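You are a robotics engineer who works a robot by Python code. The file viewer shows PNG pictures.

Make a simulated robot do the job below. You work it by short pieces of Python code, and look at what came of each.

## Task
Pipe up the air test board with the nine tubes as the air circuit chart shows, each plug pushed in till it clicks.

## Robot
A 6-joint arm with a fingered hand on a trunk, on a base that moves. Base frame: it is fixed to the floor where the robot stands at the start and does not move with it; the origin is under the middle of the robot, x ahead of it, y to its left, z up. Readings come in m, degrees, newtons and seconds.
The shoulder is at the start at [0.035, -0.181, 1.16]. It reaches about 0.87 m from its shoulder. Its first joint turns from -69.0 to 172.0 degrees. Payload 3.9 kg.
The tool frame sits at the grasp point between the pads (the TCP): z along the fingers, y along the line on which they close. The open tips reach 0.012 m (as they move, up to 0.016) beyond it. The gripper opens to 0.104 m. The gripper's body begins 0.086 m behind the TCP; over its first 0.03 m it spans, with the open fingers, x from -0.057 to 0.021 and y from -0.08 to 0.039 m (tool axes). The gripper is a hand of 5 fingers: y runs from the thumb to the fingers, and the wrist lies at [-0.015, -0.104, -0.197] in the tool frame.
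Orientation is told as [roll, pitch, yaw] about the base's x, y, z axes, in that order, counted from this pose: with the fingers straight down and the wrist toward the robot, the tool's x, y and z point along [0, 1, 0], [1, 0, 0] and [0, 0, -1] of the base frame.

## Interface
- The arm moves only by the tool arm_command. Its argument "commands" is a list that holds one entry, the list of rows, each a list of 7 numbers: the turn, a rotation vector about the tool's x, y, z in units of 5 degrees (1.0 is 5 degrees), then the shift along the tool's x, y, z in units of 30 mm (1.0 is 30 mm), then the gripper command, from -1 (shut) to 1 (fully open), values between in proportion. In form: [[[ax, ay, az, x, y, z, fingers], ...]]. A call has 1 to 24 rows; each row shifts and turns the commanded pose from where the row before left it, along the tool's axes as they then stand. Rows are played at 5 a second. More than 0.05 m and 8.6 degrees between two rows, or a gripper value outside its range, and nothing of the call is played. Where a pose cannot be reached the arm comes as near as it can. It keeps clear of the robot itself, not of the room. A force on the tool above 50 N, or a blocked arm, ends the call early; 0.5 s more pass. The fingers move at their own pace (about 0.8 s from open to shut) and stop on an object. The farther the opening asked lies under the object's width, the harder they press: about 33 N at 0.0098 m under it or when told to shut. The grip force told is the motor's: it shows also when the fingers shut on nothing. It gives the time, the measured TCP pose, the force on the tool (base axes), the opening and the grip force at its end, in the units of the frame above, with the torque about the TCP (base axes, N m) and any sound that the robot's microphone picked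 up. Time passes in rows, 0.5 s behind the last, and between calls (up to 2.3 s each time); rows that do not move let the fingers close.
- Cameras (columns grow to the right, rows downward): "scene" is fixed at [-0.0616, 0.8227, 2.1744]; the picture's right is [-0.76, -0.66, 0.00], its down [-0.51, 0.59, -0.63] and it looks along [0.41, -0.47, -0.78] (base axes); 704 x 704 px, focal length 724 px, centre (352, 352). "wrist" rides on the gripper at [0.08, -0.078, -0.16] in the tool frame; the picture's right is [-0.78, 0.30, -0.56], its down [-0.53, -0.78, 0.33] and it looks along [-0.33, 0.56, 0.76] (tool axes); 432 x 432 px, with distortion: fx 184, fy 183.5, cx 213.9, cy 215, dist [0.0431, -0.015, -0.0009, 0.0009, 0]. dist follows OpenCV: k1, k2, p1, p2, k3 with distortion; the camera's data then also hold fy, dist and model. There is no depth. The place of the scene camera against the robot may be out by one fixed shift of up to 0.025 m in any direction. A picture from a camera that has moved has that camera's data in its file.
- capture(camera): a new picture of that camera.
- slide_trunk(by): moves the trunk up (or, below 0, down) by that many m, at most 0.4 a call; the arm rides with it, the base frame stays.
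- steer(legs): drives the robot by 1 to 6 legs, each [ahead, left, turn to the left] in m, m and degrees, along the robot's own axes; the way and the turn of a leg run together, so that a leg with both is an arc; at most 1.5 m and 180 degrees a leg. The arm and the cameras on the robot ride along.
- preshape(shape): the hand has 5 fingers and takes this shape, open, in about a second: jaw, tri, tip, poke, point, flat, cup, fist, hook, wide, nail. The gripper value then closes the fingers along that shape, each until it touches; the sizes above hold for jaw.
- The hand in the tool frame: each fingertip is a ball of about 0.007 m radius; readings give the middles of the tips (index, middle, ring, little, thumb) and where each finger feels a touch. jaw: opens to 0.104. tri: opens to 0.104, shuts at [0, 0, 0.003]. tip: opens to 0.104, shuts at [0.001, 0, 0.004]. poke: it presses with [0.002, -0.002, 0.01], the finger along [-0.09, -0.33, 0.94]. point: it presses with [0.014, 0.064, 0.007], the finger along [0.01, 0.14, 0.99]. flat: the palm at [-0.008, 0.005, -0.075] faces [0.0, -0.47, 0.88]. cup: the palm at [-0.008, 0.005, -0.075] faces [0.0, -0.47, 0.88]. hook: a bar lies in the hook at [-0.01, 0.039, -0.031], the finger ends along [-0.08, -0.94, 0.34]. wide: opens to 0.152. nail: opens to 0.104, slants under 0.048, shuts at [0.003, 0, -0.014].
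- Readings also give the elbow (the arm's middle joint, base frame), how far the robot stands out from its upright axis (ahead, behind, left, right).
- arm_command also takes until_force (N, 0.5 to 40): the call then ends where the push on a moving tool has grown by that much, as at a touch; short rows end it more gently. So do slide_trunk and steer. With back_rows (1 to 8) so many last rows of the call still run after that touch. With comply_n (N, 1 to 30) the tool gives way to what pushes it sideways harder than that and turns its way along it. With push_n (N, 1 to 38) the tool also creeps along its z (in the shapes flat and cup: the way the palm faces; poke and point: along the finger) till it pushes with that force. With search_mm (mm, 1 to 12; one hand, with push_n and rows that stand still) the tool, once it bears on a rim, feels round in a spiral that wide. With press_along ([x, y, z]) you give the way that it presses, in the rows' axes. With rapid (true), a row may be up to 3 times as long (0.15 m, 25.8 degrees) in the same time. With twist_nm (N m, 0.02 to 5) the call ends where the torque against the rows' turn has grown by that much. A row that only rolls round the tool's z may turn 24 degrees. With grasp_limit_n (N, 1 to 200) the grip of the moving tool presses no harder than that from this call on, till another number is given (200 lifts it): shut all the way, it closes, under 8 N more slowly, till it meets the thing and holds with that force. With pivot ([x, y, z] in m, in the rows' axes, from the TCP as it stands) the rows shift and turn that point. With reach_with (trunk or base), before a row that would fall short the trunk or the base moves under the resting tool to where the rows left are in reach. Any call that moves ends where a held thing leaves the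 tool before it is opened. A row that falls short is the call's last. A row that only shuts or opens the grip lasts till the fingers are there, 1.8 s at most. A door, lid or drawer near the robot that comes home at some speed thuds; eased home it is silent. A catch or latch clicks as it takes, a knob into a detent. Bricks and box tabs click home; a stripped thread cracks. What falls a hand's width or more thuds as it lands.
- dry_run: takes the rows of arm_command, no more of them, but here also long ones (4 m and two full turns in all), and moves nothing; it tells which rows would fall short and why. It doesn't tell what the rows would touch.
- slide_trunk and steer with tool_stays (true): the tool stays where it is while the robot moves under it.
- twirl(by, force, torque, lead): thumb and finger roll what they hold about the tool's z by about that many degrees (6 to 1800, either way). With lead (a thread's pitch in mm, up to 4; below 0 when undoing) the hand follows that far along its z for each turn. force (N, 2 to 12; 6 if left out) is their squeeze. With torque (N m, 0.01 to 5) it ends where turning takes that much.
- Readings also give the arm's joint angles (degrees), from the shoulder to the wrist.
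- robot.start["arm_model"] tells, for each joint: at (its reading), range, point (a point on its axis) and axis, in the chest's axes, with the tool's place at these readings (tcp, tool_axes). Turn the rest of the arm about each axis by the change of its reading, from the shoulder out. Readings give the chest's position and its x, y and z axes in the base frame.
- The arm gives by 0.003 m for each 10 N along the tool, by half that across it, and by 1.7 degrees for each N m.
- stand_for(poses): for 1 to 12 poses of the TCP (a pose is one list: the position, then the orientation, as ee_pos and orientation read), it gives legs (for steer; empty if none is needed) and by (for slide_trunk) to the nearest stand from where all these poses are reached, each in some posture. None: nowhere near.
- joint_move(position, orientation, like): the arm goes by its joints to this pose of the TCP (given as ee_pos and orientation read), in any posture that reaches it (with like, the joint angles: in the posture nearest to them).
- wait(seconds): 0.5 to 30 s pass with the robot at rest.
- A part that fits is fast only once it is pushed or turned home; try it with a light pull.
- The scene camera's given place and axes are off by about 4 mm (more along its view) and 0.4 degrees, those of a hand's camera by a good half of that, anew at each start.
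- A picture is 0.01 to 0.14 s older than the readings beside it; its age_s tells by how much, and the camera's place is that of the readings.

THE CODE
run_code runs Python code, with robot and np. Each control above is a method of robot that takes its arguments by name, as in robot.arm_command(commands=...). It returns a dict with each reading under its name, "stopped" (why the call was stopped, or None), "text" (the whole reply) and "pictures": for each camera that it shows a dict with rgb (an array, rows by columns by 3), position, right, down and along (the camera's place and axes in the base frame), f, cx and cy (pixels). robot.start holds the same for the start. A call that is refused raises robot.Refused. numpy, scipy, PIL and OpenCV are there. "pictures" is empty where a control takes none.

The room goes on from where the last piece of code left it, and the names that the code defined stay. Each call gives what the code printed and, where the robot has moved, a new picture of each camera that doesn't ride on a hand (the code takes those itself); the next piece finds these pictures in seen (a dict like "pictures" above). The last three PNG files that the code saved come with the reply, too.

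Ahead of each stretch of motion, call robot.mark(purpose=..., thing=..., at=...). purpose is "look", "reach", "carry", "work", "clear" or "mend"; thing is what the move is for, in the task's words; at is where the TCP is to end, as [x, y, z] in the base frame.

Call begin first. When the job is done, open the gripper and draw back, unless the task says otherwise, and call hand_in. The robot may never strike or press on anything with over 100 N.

Request:
begin()

```text
The code runs in /workdir/runs/start0.
clock: 0.0
ee_pos: [0.2497, -0.3745, 1.2659]
orientation: [-0.1, -0.1, 0.0]
wrist_force: [-0.4, -0.2, -0.3]
moment: [0.03, 0.01, 0.0]
grip_width: 0.1038
finger_force: 0.1
shape: jaw
fingertips: [[0.0061, 0.0583, 0.0024], [-0.0117, 0.0588, 0.0035], [-0.0285, 0.0594, -0.0001], [-0.0434, 0.0567, -0.0181], [-0.0004, -0.0592, 0.0016]]
joint angles: [65.2, 115.2, 0.0, 128.0, 123.1, -93.6, 33.9]
elbow: [-0.0718, -0.481, 1.2582]
trunk travel left (down, up): [-0.268, 0.189]
robot x, y, heading: [0.0005, 0.0007, -0.0]
stands out: [0.326, 0.284, 0.284, 0.565]
chest position: [-0.0045, -0.0049, 1.1638]
chest axes: [[0.9955, 0.0003, -0.0947], [0.0, 1.0, 0.0037], [0.0947, -0.0037, 0.9955]]
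at 0 s; pictures: scene
```

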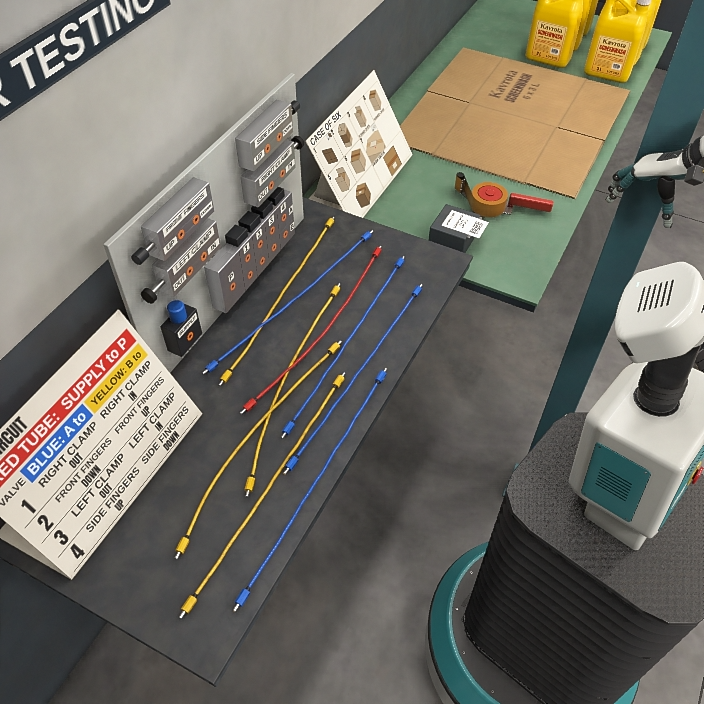

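```python
from PIL import Image
import cv2, json
s=robot.start
for k,v in s.items():
    if k!='pictures': print(k, v)
p=s['pictures']['scene']
print({k:v for k,v in p.items() if k!='rgb'})
im=Image.fromarray(p['rgb'])
im.crop((90,60,330,380)).resize((960,1280),Image.LANCZOS).save('a.png')
im.crop((0,290,220,590)).resize((880,1200),Image.LANCZOS).save('b.png')
w=robot.capture(camera='wrist')
print(w.keys())
wp=w['pictures']['wrist'] if 'pictures' in w else w
print({k:v for k,v in wp.items() if k!='rgb'})
Image.fromarray(wp['rgb']).resize((864,864),Image.LANCZOS).save('c.png')
```

```text
stopped None
text clock: 0.0
ee_pos: [0.2497, -0.3745, 1.2659]
orientation: [-0.1, -0.1, 0.0]
wrist_force: [-0.4, -0.2, -0.3]
moment: [0.03, 0.01, 0.0]
grip_width: 0.1038
finger_force: 0.1
shape: jaw
fingertips: [[0.0061, 0.0583, 0.0024], [-0.0117, 0.0588, 0.0035], [-0.0285, 0.0594, -0.0001], [-0.0434, 0.0567, -0.0181], [-0.0004, -0.0592, 0.0016]]
joint angles: [65.2, 115.2, 0.0, 128.0, 123.1, -93.6, 33.9]
elbow: [-0.0718, -0.481, 1.2582]
trunk travel left (down, up): [-0.268, 0.189]
robot x, y, heading: [0.0005, 0.0007, -0.0]
stands out: [0.326, 0.284, 0.284, 0.565]
chest position: [-0.0045, -0.0049, 1.1638]
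chest axes: [[0.9955, 0.0003, -0.0947], [0.0, 1.0, 0.0037], [0.0947, -0.0037, 0.9955]]
clock 0.0
ee_pos [0.2497, -0.3745, 1.2659]
orientation [-0.1, -0.1, 0.0]
wrist_force [-0.4, -0.2, -0.3]
moment [0.03, 0.01, 0.0]
grip_width 0.1038
finger_force 0.1
shape jaw
fingertips [[0.0061, 0.0583, 0.0024], [-0.0117, 0.0588, 0.0035], [-0.0285, 0.0594, -0.0001], [-0.0434, 0.0567, -0.0181], [-0.0004, -0.0592, 0.0016]]
joint angles [65.2, 115.2, 0.0, 128.0, 123.1, -93.6, 33.9]
elbow [-0.0718, -0.481, 1.2582]
trunk travel left (down, up) [-0.268, 0.189]
robot x, y, heading [0.0005, 0.0007, -0.0]
stands out [0.326, 0.284, 0.284, 0.565]
chest position [-0.0045, -0.0049, 1.1638]
chest axes [[0.9955, 0.0003, -0.0947], [0.0, 1.0, 0.0037], [0.0947, -0.0037, 0.9955]]
arm_model {'at': [65.16, 115.18, 0.0, 128.03, 123.07, -93.61, 33.86], 'range': [[-66.0, 170.0], [-23.0, 147.0], [0.0, 0.0], [2.0, 144.0], [-164.0, 164.0], [-115.0, 115.0], [-172.0, 172.0]], 'point': [[0.0403, -0.1073, 0.0015], [0.0403, -0.177, 0.0017], [0.0019, -0.2668, 0.0198], [-0.075, -0.4762, 0.0891], [-0.0212, -0.4431, 0.1685], [0.1214, -0.3789, 0.3163], [0.1586, -0.3792, 0.2757]], 'axis': [[-0.0003, -1.0, 0.0037], [-0.4204, -0.0032, -0.9073], [0.0, 0.0, 0.0], [-0.821, 0.4272, 0.3789], [0.5692, 0.5596, 0.6024], [0.4101, -0.8282, 0.3819], [0.6754, -0.0057, -0.7374]], 'slides': [False, False, False, False, False, False, False], 'tcp': [0.2443, -0.3653, 0.1298], 'tool_axes': [[0.001, 1.0, -0.0068], [0.9954, -0.0003, 0.0956], [0.0956, -0.0068, -0.9954]]}
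{'position': array([-0.0616,  0.8227,  2.1744]), 'right': array([-0.7551, -0.6556,  0.    ]), 'down': array([-0.5107,  0.5883, -0.6269]), 'along': array([ 0.411 , -0.4734, -0.7791]), 'f': 724.5, 'cx': 352.0, 'cy': 352.0, 'age_s': 0.109}
dict_keys(['stopped', 'text', 'taken', 'pictures'])
{'position': array([ 0.1722, -0.2943,  1.4257]), 'right': array([ 0.2941, -0.7767,  0.557 ]), 'down': array([-0.7776, -0.5333, -0.3331]), 'along': array([ 0.5557, -0.3351, -0.7608]), 'f': 184.0, 'cx': 213.9, 'cy': 215.0, 'fy': 183.5, 'dist': array([ 0.0431, -0.015 , -0.0009,  0.0009,  0.    ]), 'model': 'radial', 'age_s': 0.136}
at 0 s; pictures: a.png, b.png, c.png
```

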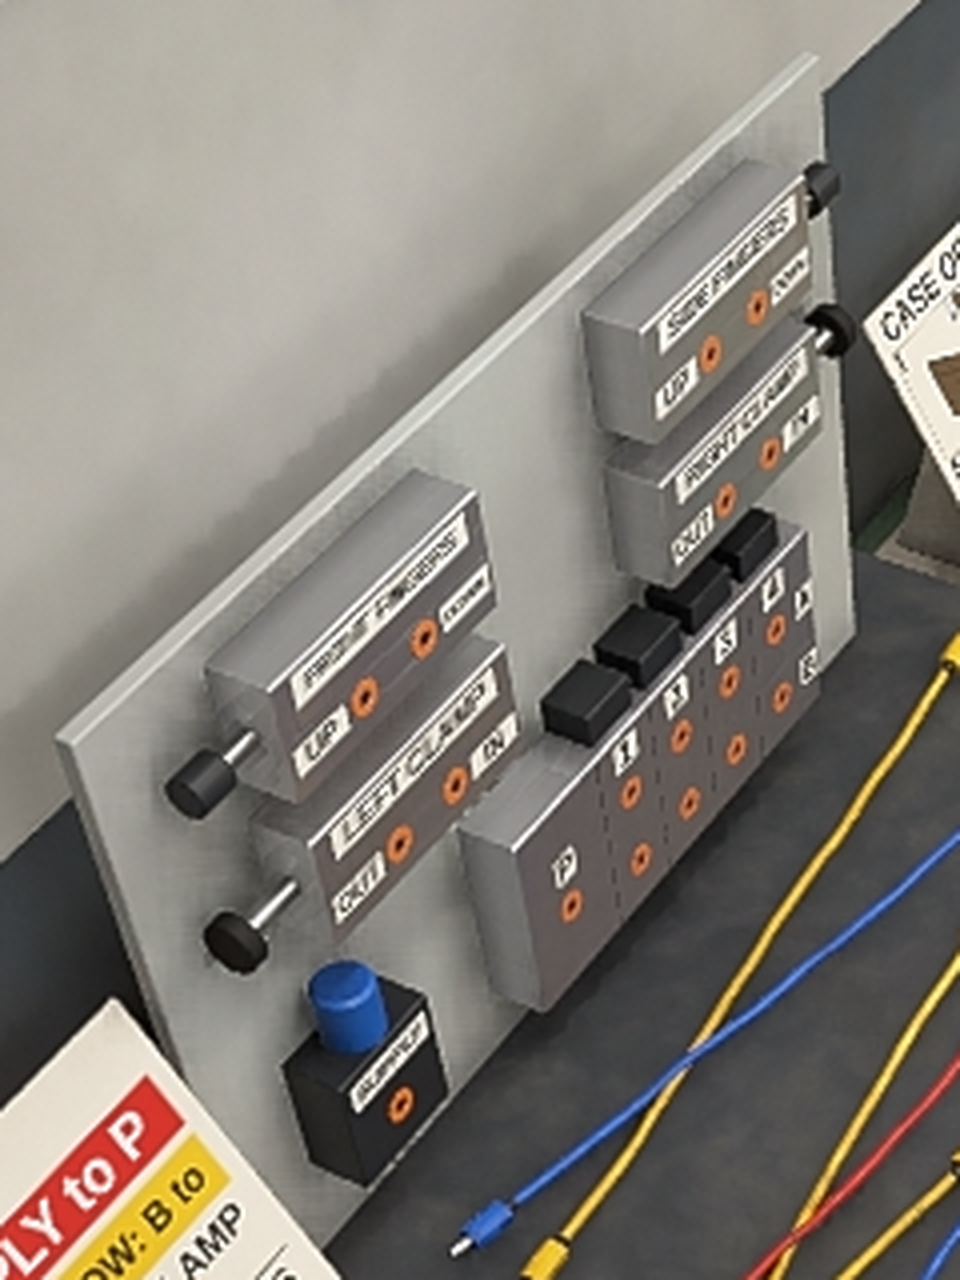

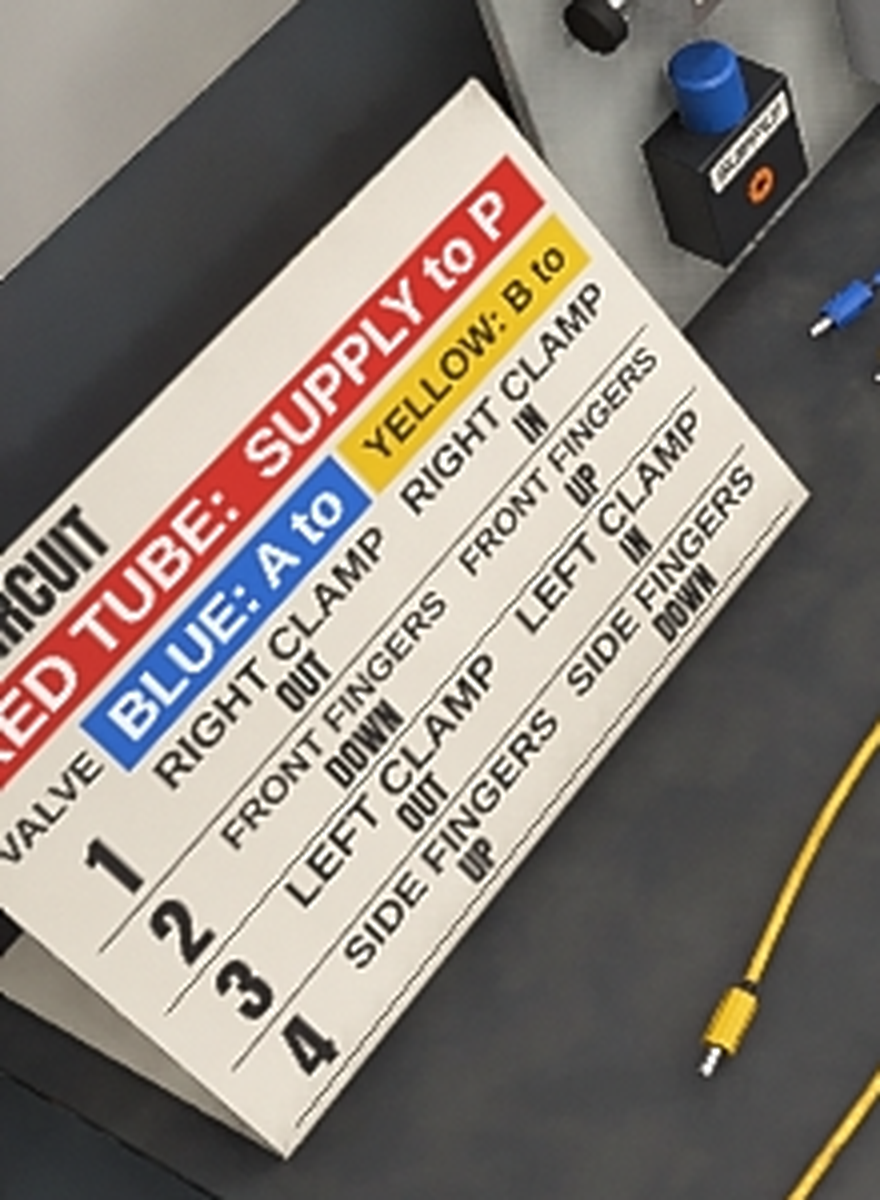

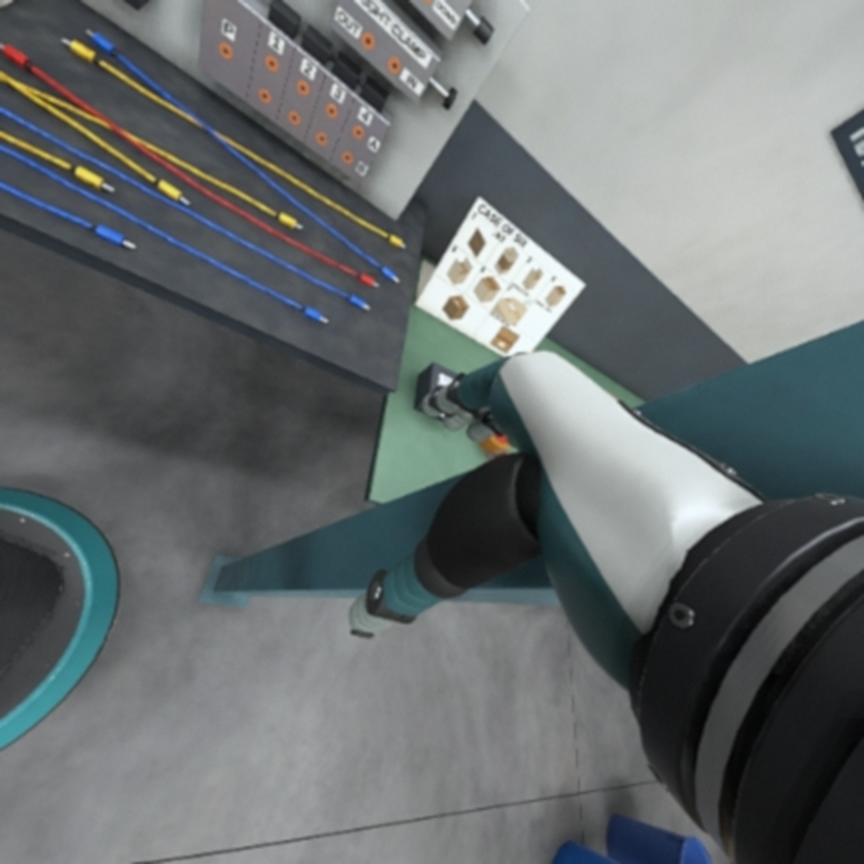

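```python
from scipy.spatial.transform import Rotation as Rot
from scipy.optimize import least_squares
np.set_printoptions(precision=4,suppress=True,linewidth=160)
S0=robot.start['pictures']['scene']; W0=wp
def camR(c):
    R=np.stack([c['right'],c['down'],c['along']],1).astype(float)
    u,_,vt=np.linalg.svd(R); return u@vt
def Kmat(c): return np.array([[c['f'],0,c['cx']],[0,c.get('fy',c['f']),c['cy']],[0,0,1.]])
def dcoef(c): return np.array(c.get('dist',np.zeros(5)),float)
def ray(c,uv):
    x=cv2.undistortPointsIter(np.array([[uv]],float),Kmat(c),dcoef(c),None,None,(3,50,1e-9))[0,0]
    d=camR(c)@np.array([x[0],x[1],1.]); return np.array(c['position'],float),d/np.linalg.norm(d)
def proj(c,P):
    P=np.atleast_2d(P); X=(P-np.array(c['position']))@camR(c)
    uv,_=cv2.projectPoints(X.astype(float),np.zeros(3),np.zeros(3),Kmat(c),dcoef(c)); return uv[:,0,:]
def tri(obs):
    A=np.zeros((3,3));b=np.zeros(3)
    for c,uv in obs:
        o,d=ray(c,uv);M=np.eye(3)-np.outer(d,d);A+=M;b+=M@o
    P=np.linalg.solve(A,b)
    return P,[np.linalg.norm(np.cross(P-ray(c,uv)[0],ray(c,uv)[1])) for c,uv in obs]
def onplane(c,uv,p0,n=(0,0,1)):
    o,d=ray(c,uv);n=np.array(n,float)
    if np.isscalar(p0): p0=np.array([0,0,p0])
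    return o+d*((p0-o)@n)/(d@n)
def crop(c,box,sc,name,pts=None,grid=0):
    im=Image.fromarray(c['rgb']).crop(box).resize((int((box[2]-box[0])*sc),int((box[3]-box[1])*sc)),Image.BICUBIC)
    a=np.array(im)
    if grid:
        for x in range((box[0]//grid+1)*grid,box[2],grid):
            X=int((x+.5-box[0])*sc);cv2.line(a,(X,0),(X,8),(255,255,255),1);cv2.putText(a,str(x),(X-12,20),0,.4,(0,255,0),1)
        for y in range((box[1]//grid+1)*grid,box[3],grid):
            Y=int((y+.5-box[1])*sc);cv2.line(a,(0,Y),(8,Y),(255,255,255),1);cv2.putText(a,str(y),(10,Y+4),0,.4,(0,255,0),1)
    if pts is not None:
        for u,v in pts:
            cv2.drawMarker(a,(int(round((u+.5-box[0])*sc-.5)),int(round((v+.5-box[1])*sc-.5))),(0,255,0),cv2.MARKER_CROSS,9,1)
    if name: Image.fromarray(a).save(name)
    return a
def orange(c,thr=45,minA=3):
    a=c['rgb'].astype(float)
    hsv=cv2.cvtColor(c['rgb'],cv2.COLOR_RGB2HSV)
    m=((hsv[...,0]>=5)&(hsv[...,0]<=16)&(hsv[...,1]>100)&(hsv[...,2]>90)).astype(np.uint8)
    m2=cv2.morphologyEx(m,cv2.MORPH_CLOSE,np.ones((3,3),np.uint8))
    n,l,st,ce=cv2.connectedComponentsWithStats(m2)
    return [(ce[i],st[i,4]) for i in range(1,n) if st[i,4]>=minA]
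print([(np.round(a,1),b) for a,b in orange(S0) if a[0]<310 and a[1]<350])
print([(np.round(a,1),b) for a,b in orange(W0) if a[0]<310 and a[1]<150])
crop(S0,(160,200,440,430),4,'a.png',grid=20)
crop(S0,(150,400,380,640),4,'b.png',grid=20)
crop(W0,(0,0,260,200),5,'c.png',grid=20)
```

```text
[(array([278.9, 136.4]), np.int32(39)), (array([267.3, 148.1]), np.int32(43)), (array([282.1, 172.9]), np.int32(32)), (array([270.8, 184.8]), np.int32(36)), (array([283.5, 217. ]), np.int32(32)), (array([195.7, 219.1]), np.int32(56)), (array([271.8, 230.1]), np.int32(38)), (array([180.6, 234.1]), np.int32(66)), (array([285. , 233.8]), np.int32(31)), (array([259.8, 243.6]), np.int32(38)), (array([273.7, 246.8]), np.int32(37)), (array([203.4, 255.9]), np.int32(60)), (array([247.4, 257.6]), np.int32(39)), (array([261.9, 260.4]), np.int32(36)), (array([189.3, 270.5]), np.int32(61)), (array([249.6, 274.4]), np.int32(38)), (array([232.5, 285.9]), np.int32(43)), (array([189.7, 335.8]), np.int32(39))]
[(array([183.6,  20.1]), np.int32(31)), (array([112.6,  25.1]), np.int32(28)), (array([135.3,  31.2]), np.int32(29)), (array([196.8,  32.2]), np.int32(28)), (array([151.2,  43.6]), np.int32(22)), (array([131.9,  47.5]), np.int32(23)), (array([48.8, 58.5]), np.int32(47)), (array([165.4,  54.9]), np.int32(19)), (array([146.8,  58.7]), np.int32(19)), (array([71.5, 72.9]), np.int32(69)), (array([178.5,  65.7]), np.int32(15)), (array([160.3,  68.9]), np.int32(16)), (array([173.2,  78.4]), np.int32(12))]
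at 0 s; pictures: a.png, b.png, c.png
```

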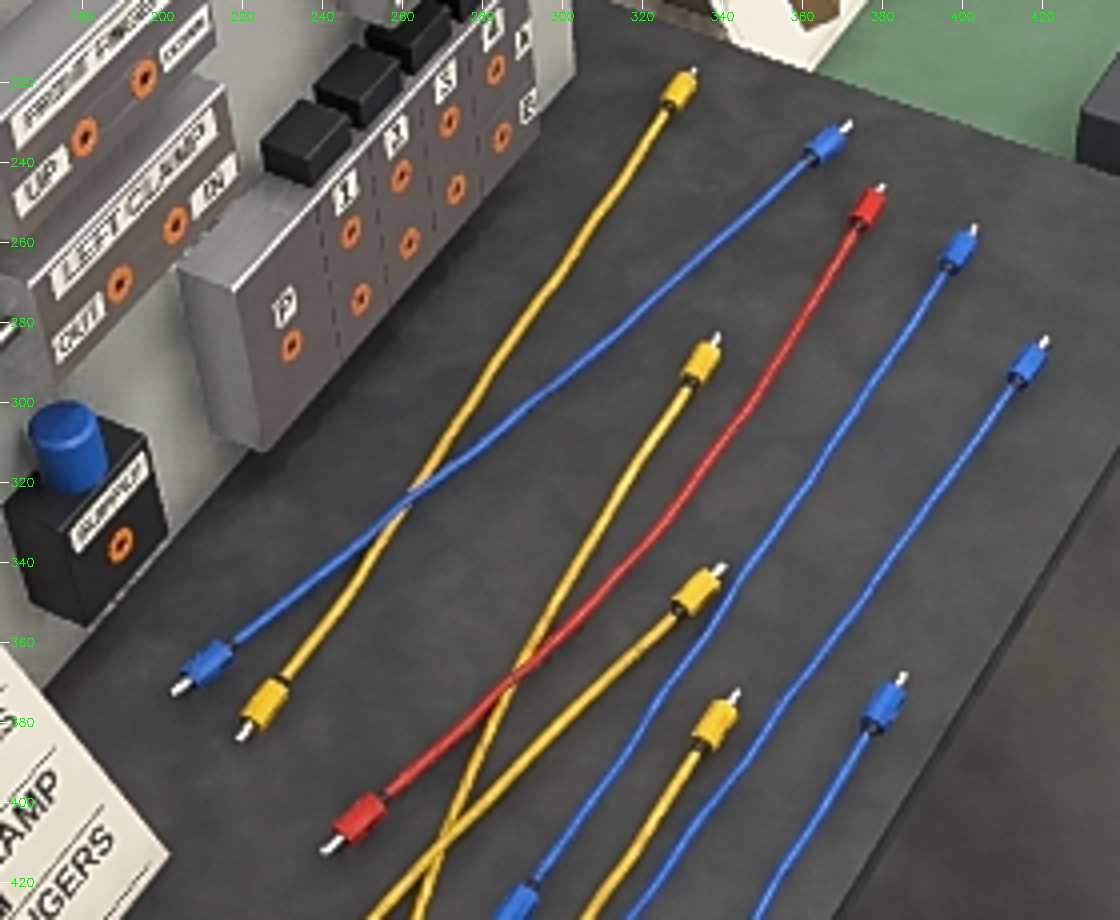

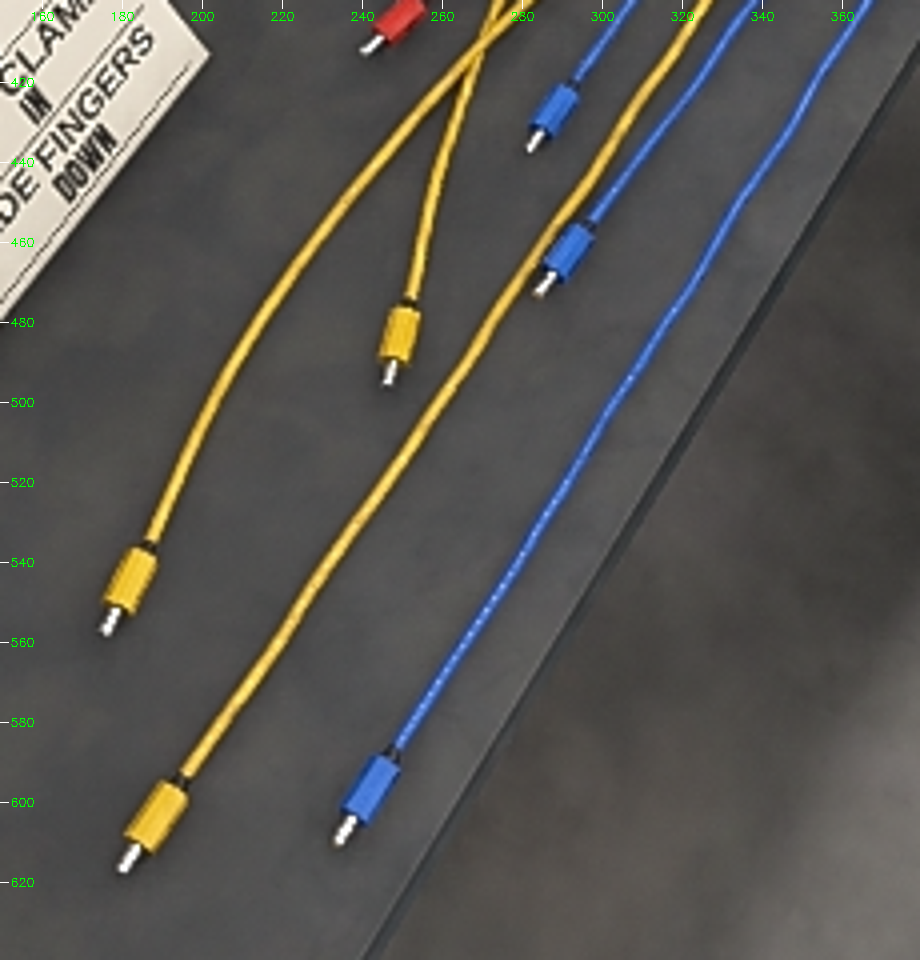

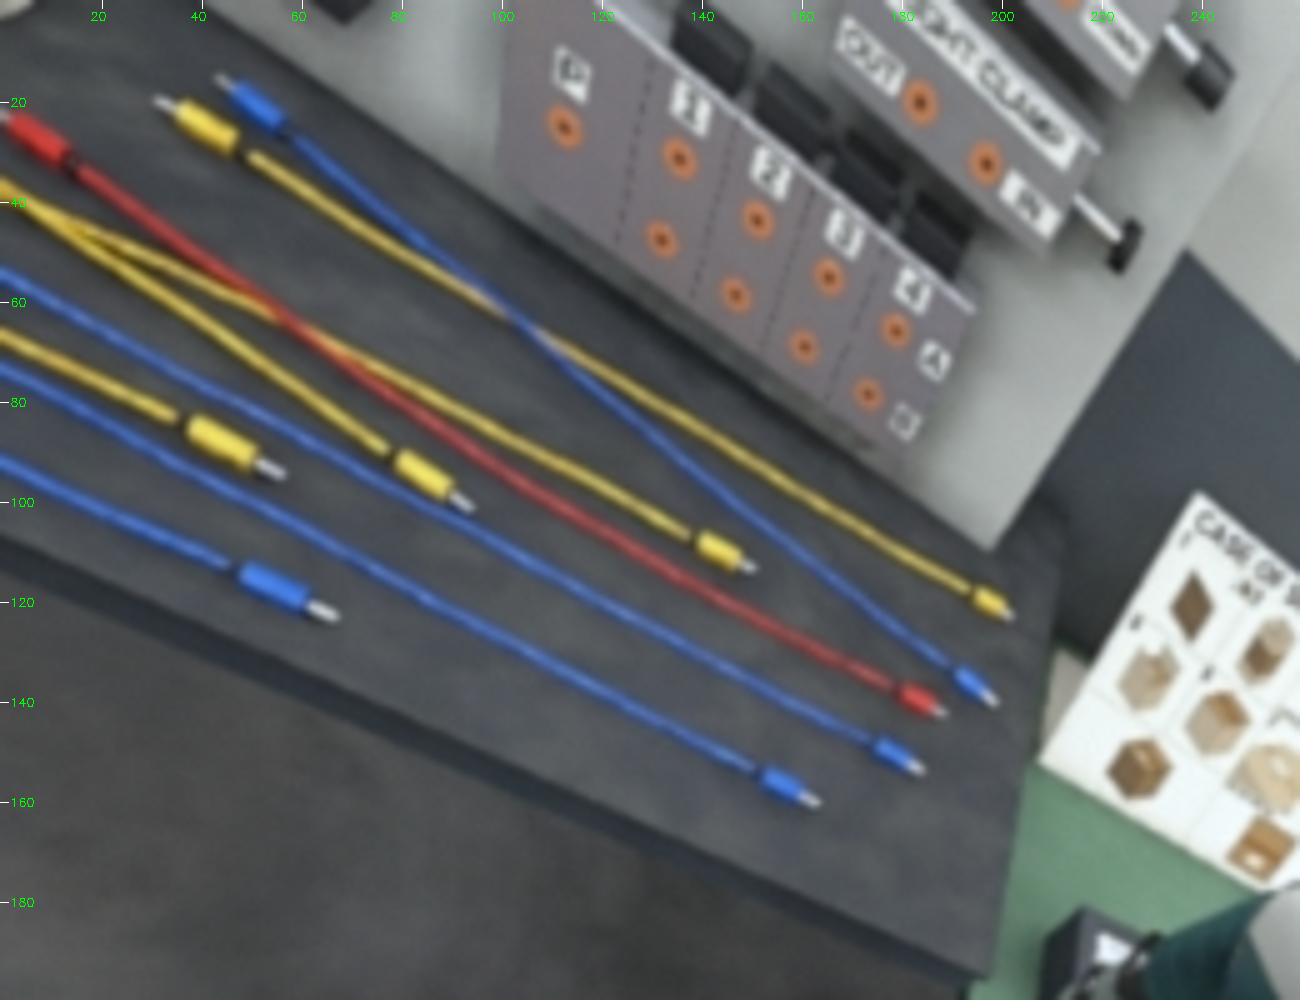

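```python
sp={'SF_DOWN':(278.9,136.4),'SF_UP':(267.3,148.1),'RC_IN':(282.1,172.9),'RC_OUT':(270.8,184.8),'4A':(283.5,217),'FF_DOWN':(195.7,219.1),'3A':(271.8,230.1),'FF_UP':(180.6,234.1),'4B':(285,233.8),'2A':(259.8,243.6),'3B':(273.7,246.8),'LC_IN':(203.4,255.9),'1A':(247.4,257.6),'2B':(261.9,260.4),'LC_OUT':(189.3,270.5),'1B':(249.6,274.4),'P':(232.5,285.9),'SUP':(189.7,335.8)}
w0={'RC_OUT':(183.6,20.1),'P':(112.6,25.1),'1A':(135.3,31.2),'RC_IN':(196.8,32.2),'2A':(151.2,43.6),'1B':(131.9,47.5),'3A':(165.4,54.9),'2B':(146.8,58.7),'4A':(178.5,65.7),'3B':(160.3,68.9),'4B':(173.2,78.4)}
for k in w0: print(k,*tri([(S0,sp[k]),(W0,w0[k])]))
def z4(x,y,x0,y0,s): return (x/s+x0-.5,y/s+y0-.5)
pl={'y1R':((679,91),(989,602)),'b1R':((825,146),(970,685)),'rR':((868,208),(917,698)),'b2R':((959,250),(893,754)),'b3R':((1028,361),(783,785)),'y2R':((701,361),(718,552)),'y3R':((696,591),(424,476)),'y4R':((716,723),(222,444)),'b4R':((884,705),(273,587)),'b1L':((207,665),(258,105)),'y1L':((265,704),(206,126)),'rL':((359,817),(38,139))}
for k,(a,b) in pl.items(): print(k,*tri([(S0,z4(*a,160,200,4)),(W0,z4(*b,0,0,5))]))
print('corner',tri([(S0,(472,255)),(W0,z4(988,975,0,0,5))]))
print('board br',tri([(S0,z4(575,75,160,200,4)),(W0,z4(990,550,0,0,5))]))
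```

```text
RC_OUT [ 0.9754 -0.0833  1.109 ] [np.float64(0.005666922471404591), np.float64(0.005666922471404373)]
P [0.9333 0.1073 0.9502] [np.float64(0.006469091989302979), np.float64(0.00646909198930337)]
1A [0.9479 0.0394 0.9828] [np.float64(0.006124590692418024), np.float64(0.0061245906924183085)]
RC_IN [ 0.9857 -0.1316  1.1097] [np.float64(0.005549376764308735), np.float64(0.005549376764308347)]
2A [ 0.961  -0.0146  0.9826] [np.float64(0.0066262645210394605), np.float64(0.006626264521039406)]
1B [0.9491 0.0399 0.9268] [np.float64(0.006493149095864676), np.float64(0.006493149095864586)]
3A [ 0.9726 -0.0674  0.9831] [np.float64(0.0064711269262953605), np.float64(0.006471126926294826)]
2B [ 0.9613 -0.0141  0.9268] [np.float64(0.0065979997775242796), np.float64(0.006597999777524481)]
4A [ 0.9841 -0.1205  0.9831] [np.float64(0.0058650713232816275), np.float64(0.005865071323281984)]
3B [ 0.9726 -0.0671  0.9277] [np.float64(0.006198461566537419), np.float64(0.006198461566537474)]
4B [ 0.9848 -0.1204  0.9281] [np.float64(0.0065337422036518674), np.float64(0.006533742203651863)]
y1R [ 0.9836 -0.2851  0.8588] [np.float64(0.006375743370562546), np.float64(0.006375743370562423)]
b1R [ 0.8754 -0.311   0.8561] [np.float64(0.007077357069882406), np.float64(0.007077357069882553)]
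rR [ 0.8136 -0.2811  0.8591] [np.float64(0.007396284856962948), np.float64(0.0073962848569630105)]
b2R [ 0.7449 -0.2905  0.8575] [np.float64(0.007395761551756663), np.float64(0.007395761551756789)]
b3R [ 0.6505 -0.2409  0.8565] [np.float64(0.007087665236668015), np.float64(0.007087665236667999)]
y2R [ 0.8042 -0.1056  0.8564] [np.float64(0.005750392304777377), np.float64(0.005750392304777481)]
y3R [0.6839 0.0351 0.8555] [np.float64(0.0067491039830379655), np.float64(0.006749103983037822)]
y4R [0.6107 0.1001 0.8549] [np.float64(0.006396174366906232), np.float64(0.006396174366906094)]
b4R [0.5472 0.0278 0.855 ] [np.float64(0.006757199724624682), np.float64(0.006757199724624598)]
b1L [0.8589 0.2614 0.8576] [np.float64(0.007017047922141127), np.float64(0.007017047922140835)]
y1L [0.8126 0.2589 0.8568] [np.float64(0.006305485054225343), np.float64(0.006305485054225545)]
rL [0.7151 0.279  0.8569] [np.float64(0.005795396545440821), np.float64(0.005795396545440727)]
corner (array([ 0.6213, -0.4432,  0.8496]), [np.float64(0.007346711986354139), np.float64(0.007346711986354188)])
board br (array([ 1.0565, -0.2583,  0.8514]), [np.float64(0.00789127793675122), np.float64(0.007891277936751583)])
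at 0 s; pictures: none, as the robot has not moved
```

```python
# estimate the scene shift component that is observable
pairs=[(sp[k],w0[k]) for k in w0]+[(z4(*a,160,200,4),z4(*b,0,0,5)) for a,b in pl.values()]
def shifted(c,d):
    c=dict(c);c['position']=np.array(c['position'])+d;return c
def res(d):
    r=[]
    for a,b in pairs:
        o1,d1=ray(shifted(S0,d),a);o2,d2=ray(W0,b);n=np.cross(d1,d2);r.append((o1-o2)@n/np.linalg.norm(n)/0.001)
    return np.r_[r,d/0.012]
dS=least_squares(res,np.zeros(3)).x;print(dS,res(dS))
S=shifted(S0,dS)
P3={k:tri([(S,sp[k]),(W0,w0[k])])[0] for k in w0}
A=np.array([P3[k] for k in P3 if k[0]!='R']);c0=A.mean(0)
uu=np.linalg.svd(A[:,:2]-c0[:2])[2][0];uu=uu*np.sign(-uu[1]);U=np.r_[uu,0];N=np.array([-U[1],U[0],0]);Z=np.array([0,0,1.])
O=P3['1A']*[1,1,0]
print(U,N,np.degrees(np.arctan2(N[1],N[0])),O)
def B(P): P=np.array(P)-O;return np.array([P@U,P@N,P[2]])
def Wd(b): return O+b[0]*U+b[1]*N+b[2]*Z
for k in sp: print(k,B(onplane(S,sp[k],O,N)), B(P3[k]) if k in P3 else '')
zt=np.mean([tri([(S,z4(*a,160,200,4)),(W0,z4(*b,0,0,5))])[0][2] for a,b in pl.values()]);print(zt)
for nm,uv in {'FR':(472,255),'FL':(216,680),'L':(0,562),'chart fr':(202,414),'chart fl':(72,578),'board br':(303,218),'boardbl':(172,372)}.items():
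    P=onplane(S,uv,zt-0.008);print(nm,P,B(P))
for uv in [(100,300),(108,278),(125,302)]: print('pillar',onplane(W0,uv,0.))
pls={k:z4(*a,160,200,4) for k,(a,b) in pl.items()}
pls.update({'b2L':z4(553,112,150,400,4),'b3L':z4(567,253,150,400,4),'y2L':z4(400,336,150,400,4),'y3L':z4(130,580,150,400,4),'y4L':z4(157,816,150,400,4),'b4L':z4(370,789,150,400,4)})
for k in sorted(pls): print(k,B(onplane(S,pls[k],zt)))
# top-down rectified view
def topview(c,u0,u1,n0,n1,z,res=0.001,name='a.png'):
    us=np.arange(u0,u1,res);ns=np.arange(n1,n0,-res)
    UU,NN=np.meshgrid(us,ns);P=O+UU[...,None]*U+NN[...,None]*N+z*Z
    uv=proj(c,P.reshape(-1,3)).reshape(UU.shape+(2,)).astype(np.float32)
    a=cv2.remap(c['rgb'],uv[...,0],uv[...,1],cv2.INTER_CUBIC)
    st=0.1 if u1-u0>0.4 else 0.02
    for u in np.arange(np.ceil(u0/st)*st,u1,st):
        x=int((u-u0)/res);cv2.line(a,(x,0),(x,8),(255,255,255),1);cv2.putText(a,'%.2f'%u,(x-15,20),0,.4,(0,255,0),1)
    for n in np.arange(np.ceil(n0/st)*st,n1,st):
        y=int((n1-n)/res);cv2.line(a,(0,y),(8,y),(255,255,255),1);cv2.putText(a,'%.2f'%n,(10,y+4),0,.4,(0,255,0),1)
    if name: Image.fromarray(a).save(name)
    return a
topview(S,-0.75,0.5,-0.55,0.15,zt,0.001);
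print(robot.start['arm_model'])
```

```text
[ 0.0104 -0.005   0.0069] [ 0.7564  0.1269  0.637   0.8146 -0.4746  0.0298 -0.283  -0.2661  0.7994  0.4357 -0.3493 -0.0951 -1.2697 -1.728  -1.5948 -0.8448  1.7422 -0.175   0.4309
 -0.3967 -0.7126  0.7202  1.7047  0.8686 -0.4144  0.5778]
[ 0.2252 -0.9743  0.    ] [0.9743 0.2252 0.    ] 13.015678475792946 [0.9534 0.0377 0.    ]
SF_DOWN [0.1759 0.     1.2133] 
SF_UP [0.1268 0.     1.213 ] 
RC_IN [0.1753 0.     1.1133] [0.1756 0.0003 1.1125]
RC_OUT [0.125  0.     1.1134] [0.126  0.0007 1.112 ]
4A [0.1638 0.     0.9871] [0.1644 0.0004 0.9859]
FF_DOWN [-0.1429  0.      1.214 ] 
3A [0.1089 0.     0.9872] [0.1099 0.0008 0.9862]
FF_UP [-0.1935  0.      1.2142] 
4B [0.1633 0.     0.932 ] [0.1644 0.0008 0.931 ]
2A [0.0544 0.     0.9871] [0.0557 0.001  0.986 ]
3B [0.1089 0.     0.932 ] [0.1096 0.0005 0.9309]
LC_IN [-0.1439  0.      1.1135] 
1A [-0.      0.      0.9869] [0.     0.     0.9865]
2B [0.0538 0.     0.9319] [0.0553 0.0011 0.9303]
LC_OUT [-0.1941  0.      1.1142] 
1B [-0.0015  0.      0.9323] [-0.0001  0.0011  0.9306]
P [-0.0702  0.      0.9552] [-0.0695  0.0006  0.9542]
SUP [-0.2404  0.      0.9521] 
0.8608972729336423
FR [ 0.6259 -0.445   0.8529] [ 0.3965 -0.4278  0.8529]
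FL [0.3507 0.7128 0.8529] [-0.7934 -0.4353  0.8529]
L [0.8197 0.8394 0.8529] [-0.8111  0.0502  0.8529]
chart fr [0.7842 0.3594 0.8529] [-0.3515 -0.0925  0.8529]
chart fl [0.6896 0.768  0.8529] [-0.7709 -0.0926  0.8529]
board br [ 1.0637 -0.2598  0.8529] [0.3147 0.0404 0.8529]
boardbl [0.9238 0.3269 0.8529] [-0.2883  0.0363  0.8529]
pillar [ 0.1979 -0.4143  0.    ]
pillar [ 0.3223 -0.384   0.    ]
pillar [ 0.2348 -0.5528  0.    ]
b1L [-0.2355 -0.0377  0.8609]
b1R [ 0.3229 -0.1504  0.8609]
b2L [-0.2974 -0.2807  0.8609]
b2R [ 0.2752 -0.2729  0.8609]
b3L [-0.3685 -0.3321  0.8609]
b3R [ 0.2058 -0.3542  0.8609]
b4L [-0.6529 -0.3972  0.8609]
b4R [-0.0785 -0.3951  0.8609]
rL [-0.2839 -0.1732  0.8609]
rR [ 0.2827 -0.2029  0.8609]
y1L [-0.2432 -0.0831  0.8609]
y1R [ 0.3254 -0.0369  0.8609]
y2L [-0.45   -0.2818  0.8609]
y2R [ 0.1095 -0.1727  0.8609]
y3L [-0.6218 -0.2389  0.8609]
y3R [-0.0553 -0.26    0.8609]
y4L [-0.7089 -0.3181  0.8609]
y4R [-0.1346 -0.3166  0.8609]
{'at': [65.16, 115.18, 0.0, 128.03, 123.07, -93.61, 33.86], 'range': [[-66.0, 170.0], [-23.0, 147.0], [0.0, 0.0], [2.0, 144.0], [-164.0, 164.0], [-115.0, 115.0], [-172.0, 172.0]], 'point': [[0.0403, -0.1073, 0.0015], [0.0403, -0.177, 0.0017], [0.0019, -0.2668, 0.0198], [-0.075, -0.4762, 0.0891], [-0.0212, -0.4431, 0.1685], [0.1214, -0.3789, 0.3163], [0.1586, -0.3792, 0.2757]], 'axis': [[-0.0003, -1.0, 0.0037], [-0.4204, -0.0032, -0.9073], [0.0, 0.0, 0.0], [-0.821, 0.4272, 0.3789], [0.5692, 0.5596, 0.6024], [0.4101, -0.8282, 0.3819], [0.6754, -0.0057, -0.7374]], 'slides': [False, False, False, False, False, False, False], 'tcp': [0.2443, -0.3653, 0.1298], 'tool_axes': [[0.001, 1.0, -0.0068], [0.9954, -0.0003, 0.0956], [0.0956, -0.0068, -0.9954]]}
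at 0 s; pictures: a.png
```

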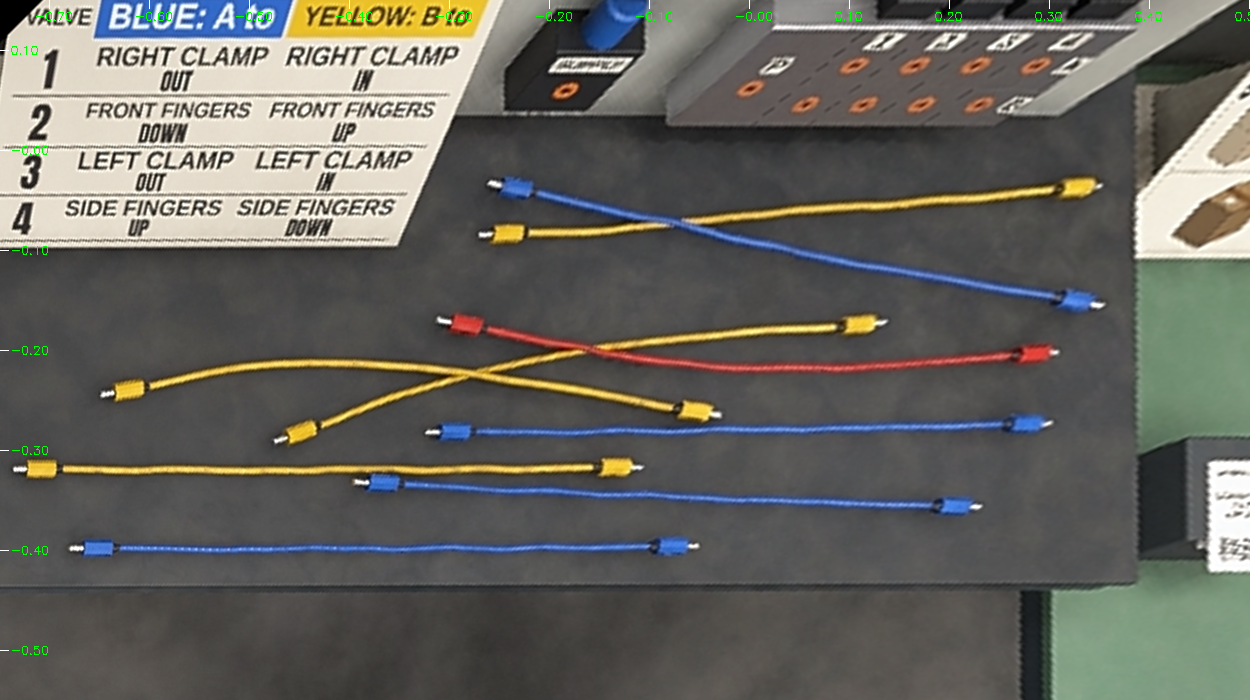

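```python
crop(S0,(480,0,704,460),2.8,'a.png',grid=20)
crop(W0,(80,140,432,340),3.5,'b.png',grid=20)
crop(S0,(210,380,290,450),12,'c.png',grid=10)
print(proj(S,[[0.2497,-0.3745,1.2659]]))
R0=np.array([[0,1,0],[1,0,0],[0,0,-1.]]).T
def o2R(o): return Rot.from_euler('xyz',o,degrees=True).as_matrix()@R0
def R2o(R): return Rot.from_matrix(R@R0.T).as_euler('xyz',degrees=True)
r=robot.start
print(proj(S,np.array(r['ee_pos'])+np.array(r['fingertips'])@o2R(r['orientation']).T))
```

```text
[[638.6538 206.6258]]
[[609.6184 196.3725]
 [613.6239 192.3161]
 [617.9658 186.6386]
 [625.4558 176.2563]
 [667.0313 220.5476]]
at 0 s; pictures: a.png, b.png, c.png
```

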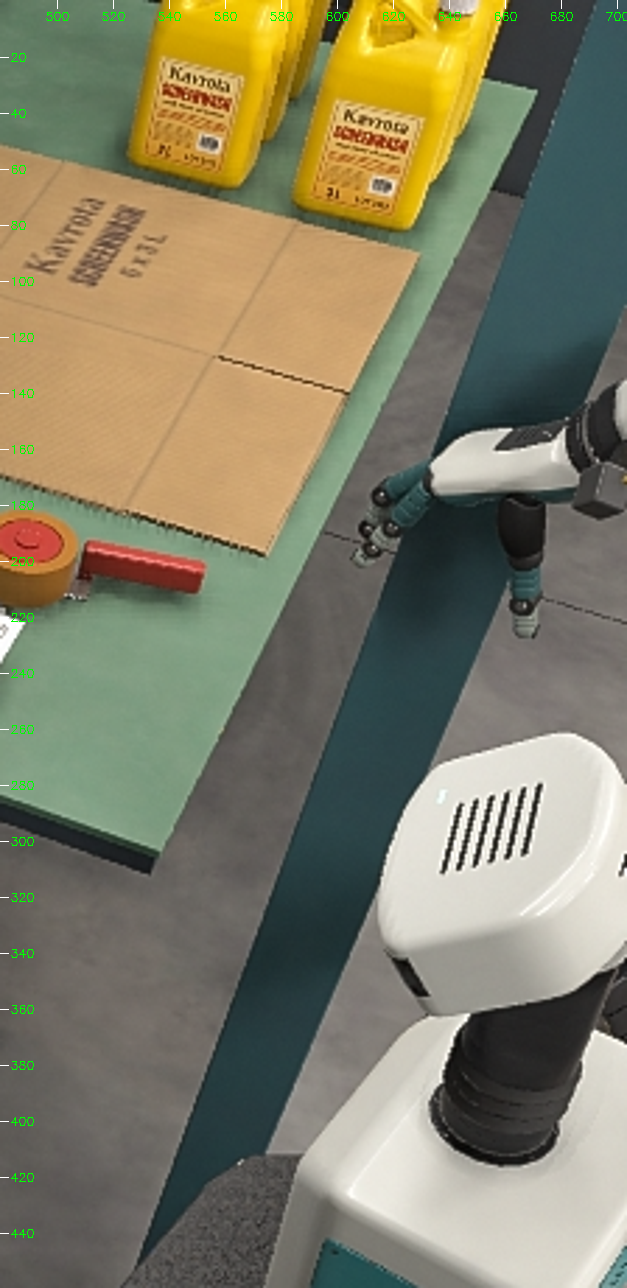

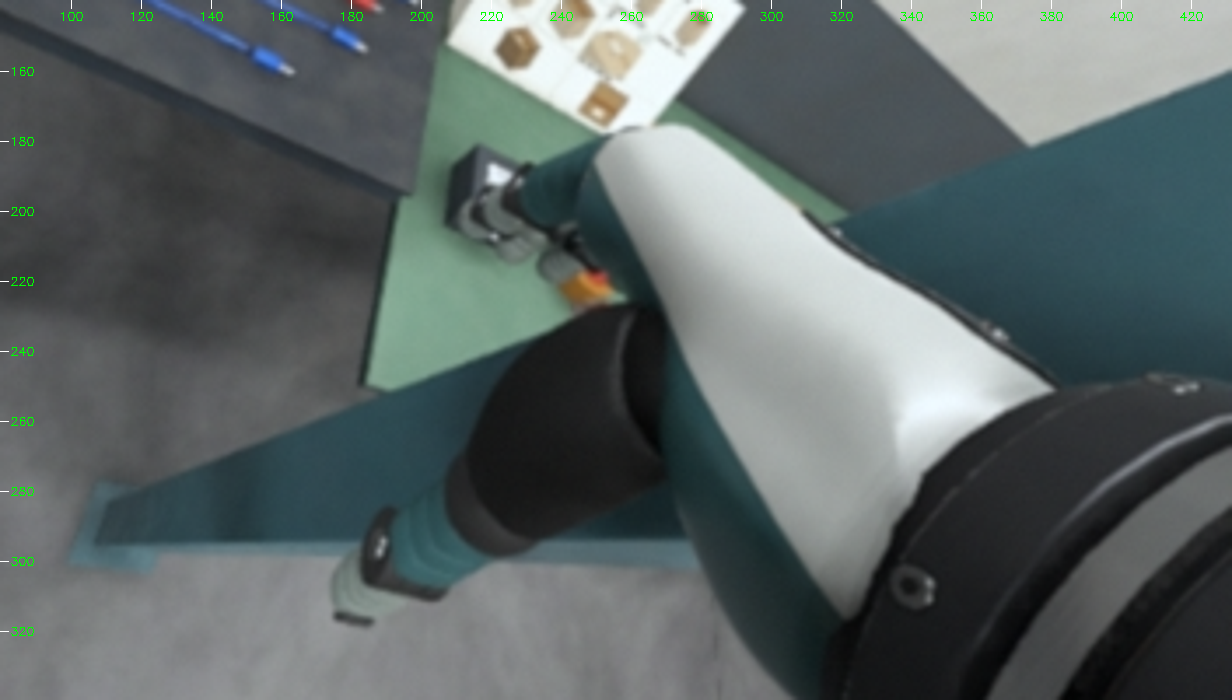

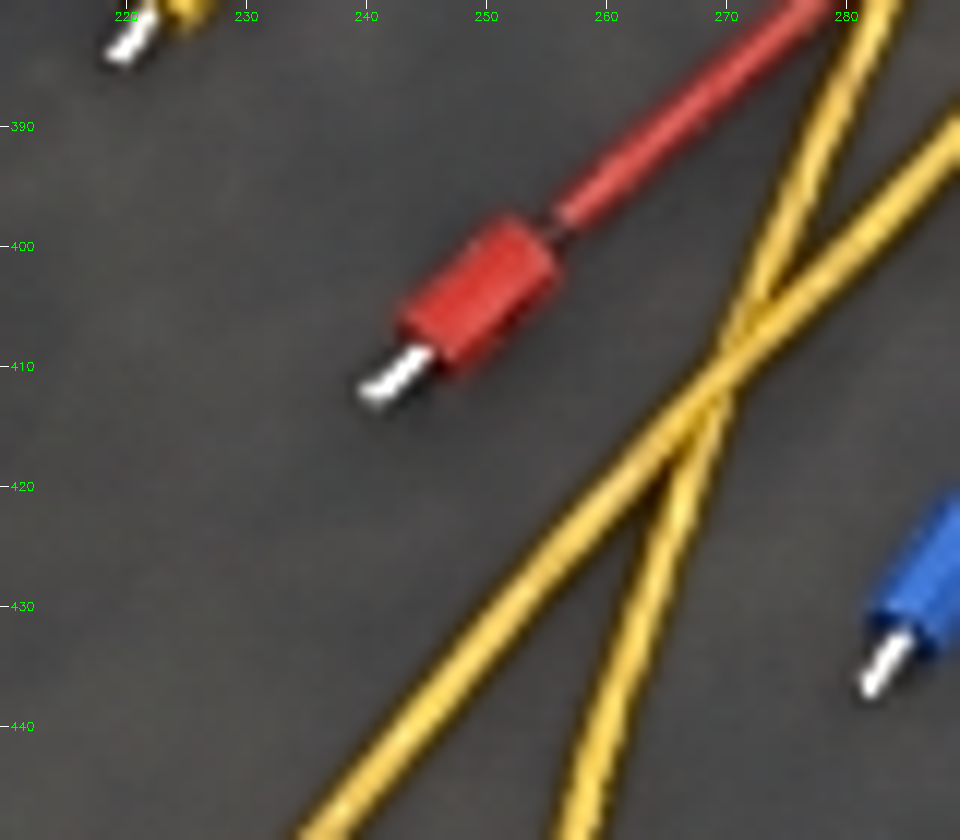

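```python
def vline(obs):
    A=[];b=[]
    for c,uv in obs:
        o,d=ray(c,uv);n=np.array([-d[1],d[0]]);n/=np.linalg.norm(n);A.append(n);b.append(n@o[:2])
    return np.linalg.lstsq(np.array(A),np.array(b),rcond=None)[0]
print('front edge',vline([(S,z4(300,825,480,0,2.8)),(W0,z4(1030,148,80,140,3.5))]))
print('rear edge',vline([(S,z4(330,1015,480,0,2.8)),(W0,z4(600,540,80,140,3.5))]))
for x,y in [(108,497),(97,542),(600,540),(680,568)]:
    o,d=ray(W0,z4(x,y,80,140,3.5));print(np.degrees(np.arctan2(d[1],d[0])),onplane(W0,z4(x,y,80,140,3.5),0.))
AM=robot.start['arm_model']
q0=np.array(AM['at']);PT=np.array(AM['point']);AX=np.array(AM['axis']);RG=np.array(AM['range'])
T0=np.array(AM['tcp']);TA=np.array(AM['tool_axes']).T
u_,_,v_=np.linalg.svd(TA);TA=u_@v_
JI=[0,1,3,4,5,6]
for i in JI: AX[i]/=np.linalg.norm(AX[i])
def rod(a,t):
    K=np.array([[0,-a[2],a[1]],[a[2],0,-a[0]],[-a[1],a[0],0]]);return np.eye(3)+np.sin(t)*K+(1-np.cos(t))*K@K
def fk(q):
    R=np.eye(3);t=np.zeros(3);pts=[];axs=[]
    for i in JI:
        pts.append(R@PT[i]+t);axs.append(R@AX[i])
        Ri=rod(AX[i],np.radians(q[i]-q0[i]));ti=PT[i]-Ri@PT[i]
        t=R@ti+t;R=R@Ri
    return R@T0+t,R@TA,np.array(pts),np.array(axs)
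def ik(p,R,q,iters=60):
    q=np.array(q,float)
    for it in range(iters):
        P,Rr,pts,axs=fk(q)
        e=np.r_[p-P,0.25*Rot.from_matrix(R@Rr.T).as_rotvec()]
        if np.linalg.norm(e)<2e-4: break
        J=np.r_[np.cross(axs,P-pts).T,0.25*axs.T]
        dq=np.linalg.solve(J.T@J+1e-4*np.eye(6),J.T@e)
        m=np.abs(dq).max()
        if m>0.4: dq*=0.4/m
        q[JI]+=np.degrees(dq);q=np.clip(q,RG[:,0],RG[:,1])
    return q,np.linalg.norm(e)
P,Rr,pts,axs=fk(q0);print(pts);print((pts-P)@Rr);print(axs@Rr)
for qq in [np.zeros(7),[0,0,0,90,0,0,0],[90,0,0,0,0,0,0],[0,90,0,0,0,0,0]]:
    P,Rr,pts,axs=fk(np.array(qq,float));print(qq,P);print(np.c_[pts,axs]);print(Rr)
```

```text
front edge [ 0.2971 -0.4135]
rear edge [ 0.2085 -0.3861]
-39.62366589043784 [ 0.3093 -0.4078  0.    ]
-64.5528688280925 [ 0.2382 -0.4331  0.    ]
-68.45521384384803 [ 0.6821 -1.5858  0.    ]
-71.03394616826918 [ 0.7262 -1.9064  0.    ]
[[ 0.0403 -0.1073  0.0015]
 [ 0.0403 -0.177   0.0017]
 [-0.075  -0.4762  0.0891]
 [-0.0212 -0.4431  0.1685]
 [ 0.1214 -0.3789  0.3163]
 [ 0.1586 -0.3792  0.2757]]
[[ 0.2587 -0.2154  0.1064]
 [ 0.189  -0.2154  0.1067]
 [-0.1109 -0.3217  0.0107]
 [-0.0783 -0.2606 -0.0634]
 [-0.015  -0.1045 -0.1973]
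 [-0.015  -0.0714 -0.1533]]
[[-1.      0.0004  0.0031]
 [ 0.0025 -0.5052  0.863 ]
 [ 0.4238 -0.7811 -0.4585]
 [ 0.5561  0.624  -0.549 ]
 [-0.8304  0.445  -0.3353]
 [-0.      0.6018  0.7986]]
[0. 0. 0. 0. 0. 0. 0.] [ 0.0048 -0.227  -0.8527]
[[ 0.0403 -0.1073  0.0015 -0.0003 -1.      0.0037]
 [ 0.0402 -0.177   0.0017 -1.      0.0003  0.0004]
 [ 0.07   -0.1782 -0.3293 -0.0003 -1.      0.0038]
 [ 0.0401 -0.1786 -0.4263 -0.0003 -0.0038 -1.    ]
 [ 0.0401 -0.2412 -0.6322 -0.0005 -1.      0.0037]
 [ 0.0401 -0.2414 -0.6872 -0.0003 -0.0038 -1.    ]]
[[ 0.0005  0.7984 -0.6021]
 [ 1.     -0.0027 -0.0027]
 [-0.0038 -0.6021 -0.7984]]
[0, 0, 0, 90, 0, 0, 0] [ 0.5935 -0.2255 -0.3943]
[[ 0.0403 -0.1073  0.0015 -0.0003 -1.      0.0037]
 [ 0.0402 -0.177   0.0017 -1.      0.0003  0.0004]
 [ 0.07   -0.1782 -0.3293 -0.0003 -1.      0.0038]
 [ 0.167  -0.1784 -0.3592  1.     -0.0003 -0.0003]
 [ 0.3731 -0.2402 -0.3589 -0.0003 -1.      0.0036]
 [ 0.4281 -0.2403 -0.3589  1.     -0.0004 -0.0003]]
[[ 0.0003  0.6021  0.7984]
 [ 1.      0.0027 -0.0024]
 [-0.0036  0.7984 -0.6021]]
[90, 0, 0, 0, 0, 0, 0] [ 0.8949 -0.2242 -0.0336]
[[ 0.0403 -0.1073  0.0015 -0.0003 -1.      0.0037]
 [ 0.0403 -0.177   0.0017 -0.0004 -0.0037 -1.    ]
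 [ 0.3713 -0.177   0.0315 -0.0004 -1.      0.0037]
 [ 0.4683 -0.1772  0.0016  1.     -0.0004 -0.0003]
 [ 0.6744 -0.239   0.0018 -0.0003 -1.      0.0035]
 [ 0.7295 -0.239   0.0018  1.     -0.0004 -0.0003]]
[[ 0.0004  0.6021  0.7984]
 [ 1.      0.0026 -0.0024]
 [-0.0035  0.7984 -0.6021]]
[0, 90, 0, 0, 0, 0, 0] [ 0.0048 -1.0314  0.0517]
[[ 0.0403 -0.1073  0.0015 -0.0003 -1.      0.0037]
 [ 0.0402 -0.177   0.0017 -1.      0.0003  0.0004]
 [ 0.07   -0.508   0.0029  0.0004  0.0038  1.    ]
 [ 0.0401 -0.605   0.0033 -0.0003 -1.      0.0038]
 [ 0.0402 -0.8109  0.0659  0.0002  0.0037  1.    ]
 [ 0.0402 -0.8659  0.0661 -0.0003 -1.      0.0038]]
[[-0.0002  0.7985 -0.602 ]
 [-0.0038 -0.602  -0.7985]
 [-1.      0.0021  0.0031]]
at 0 s; pictures: none, as the robot has not moved
```

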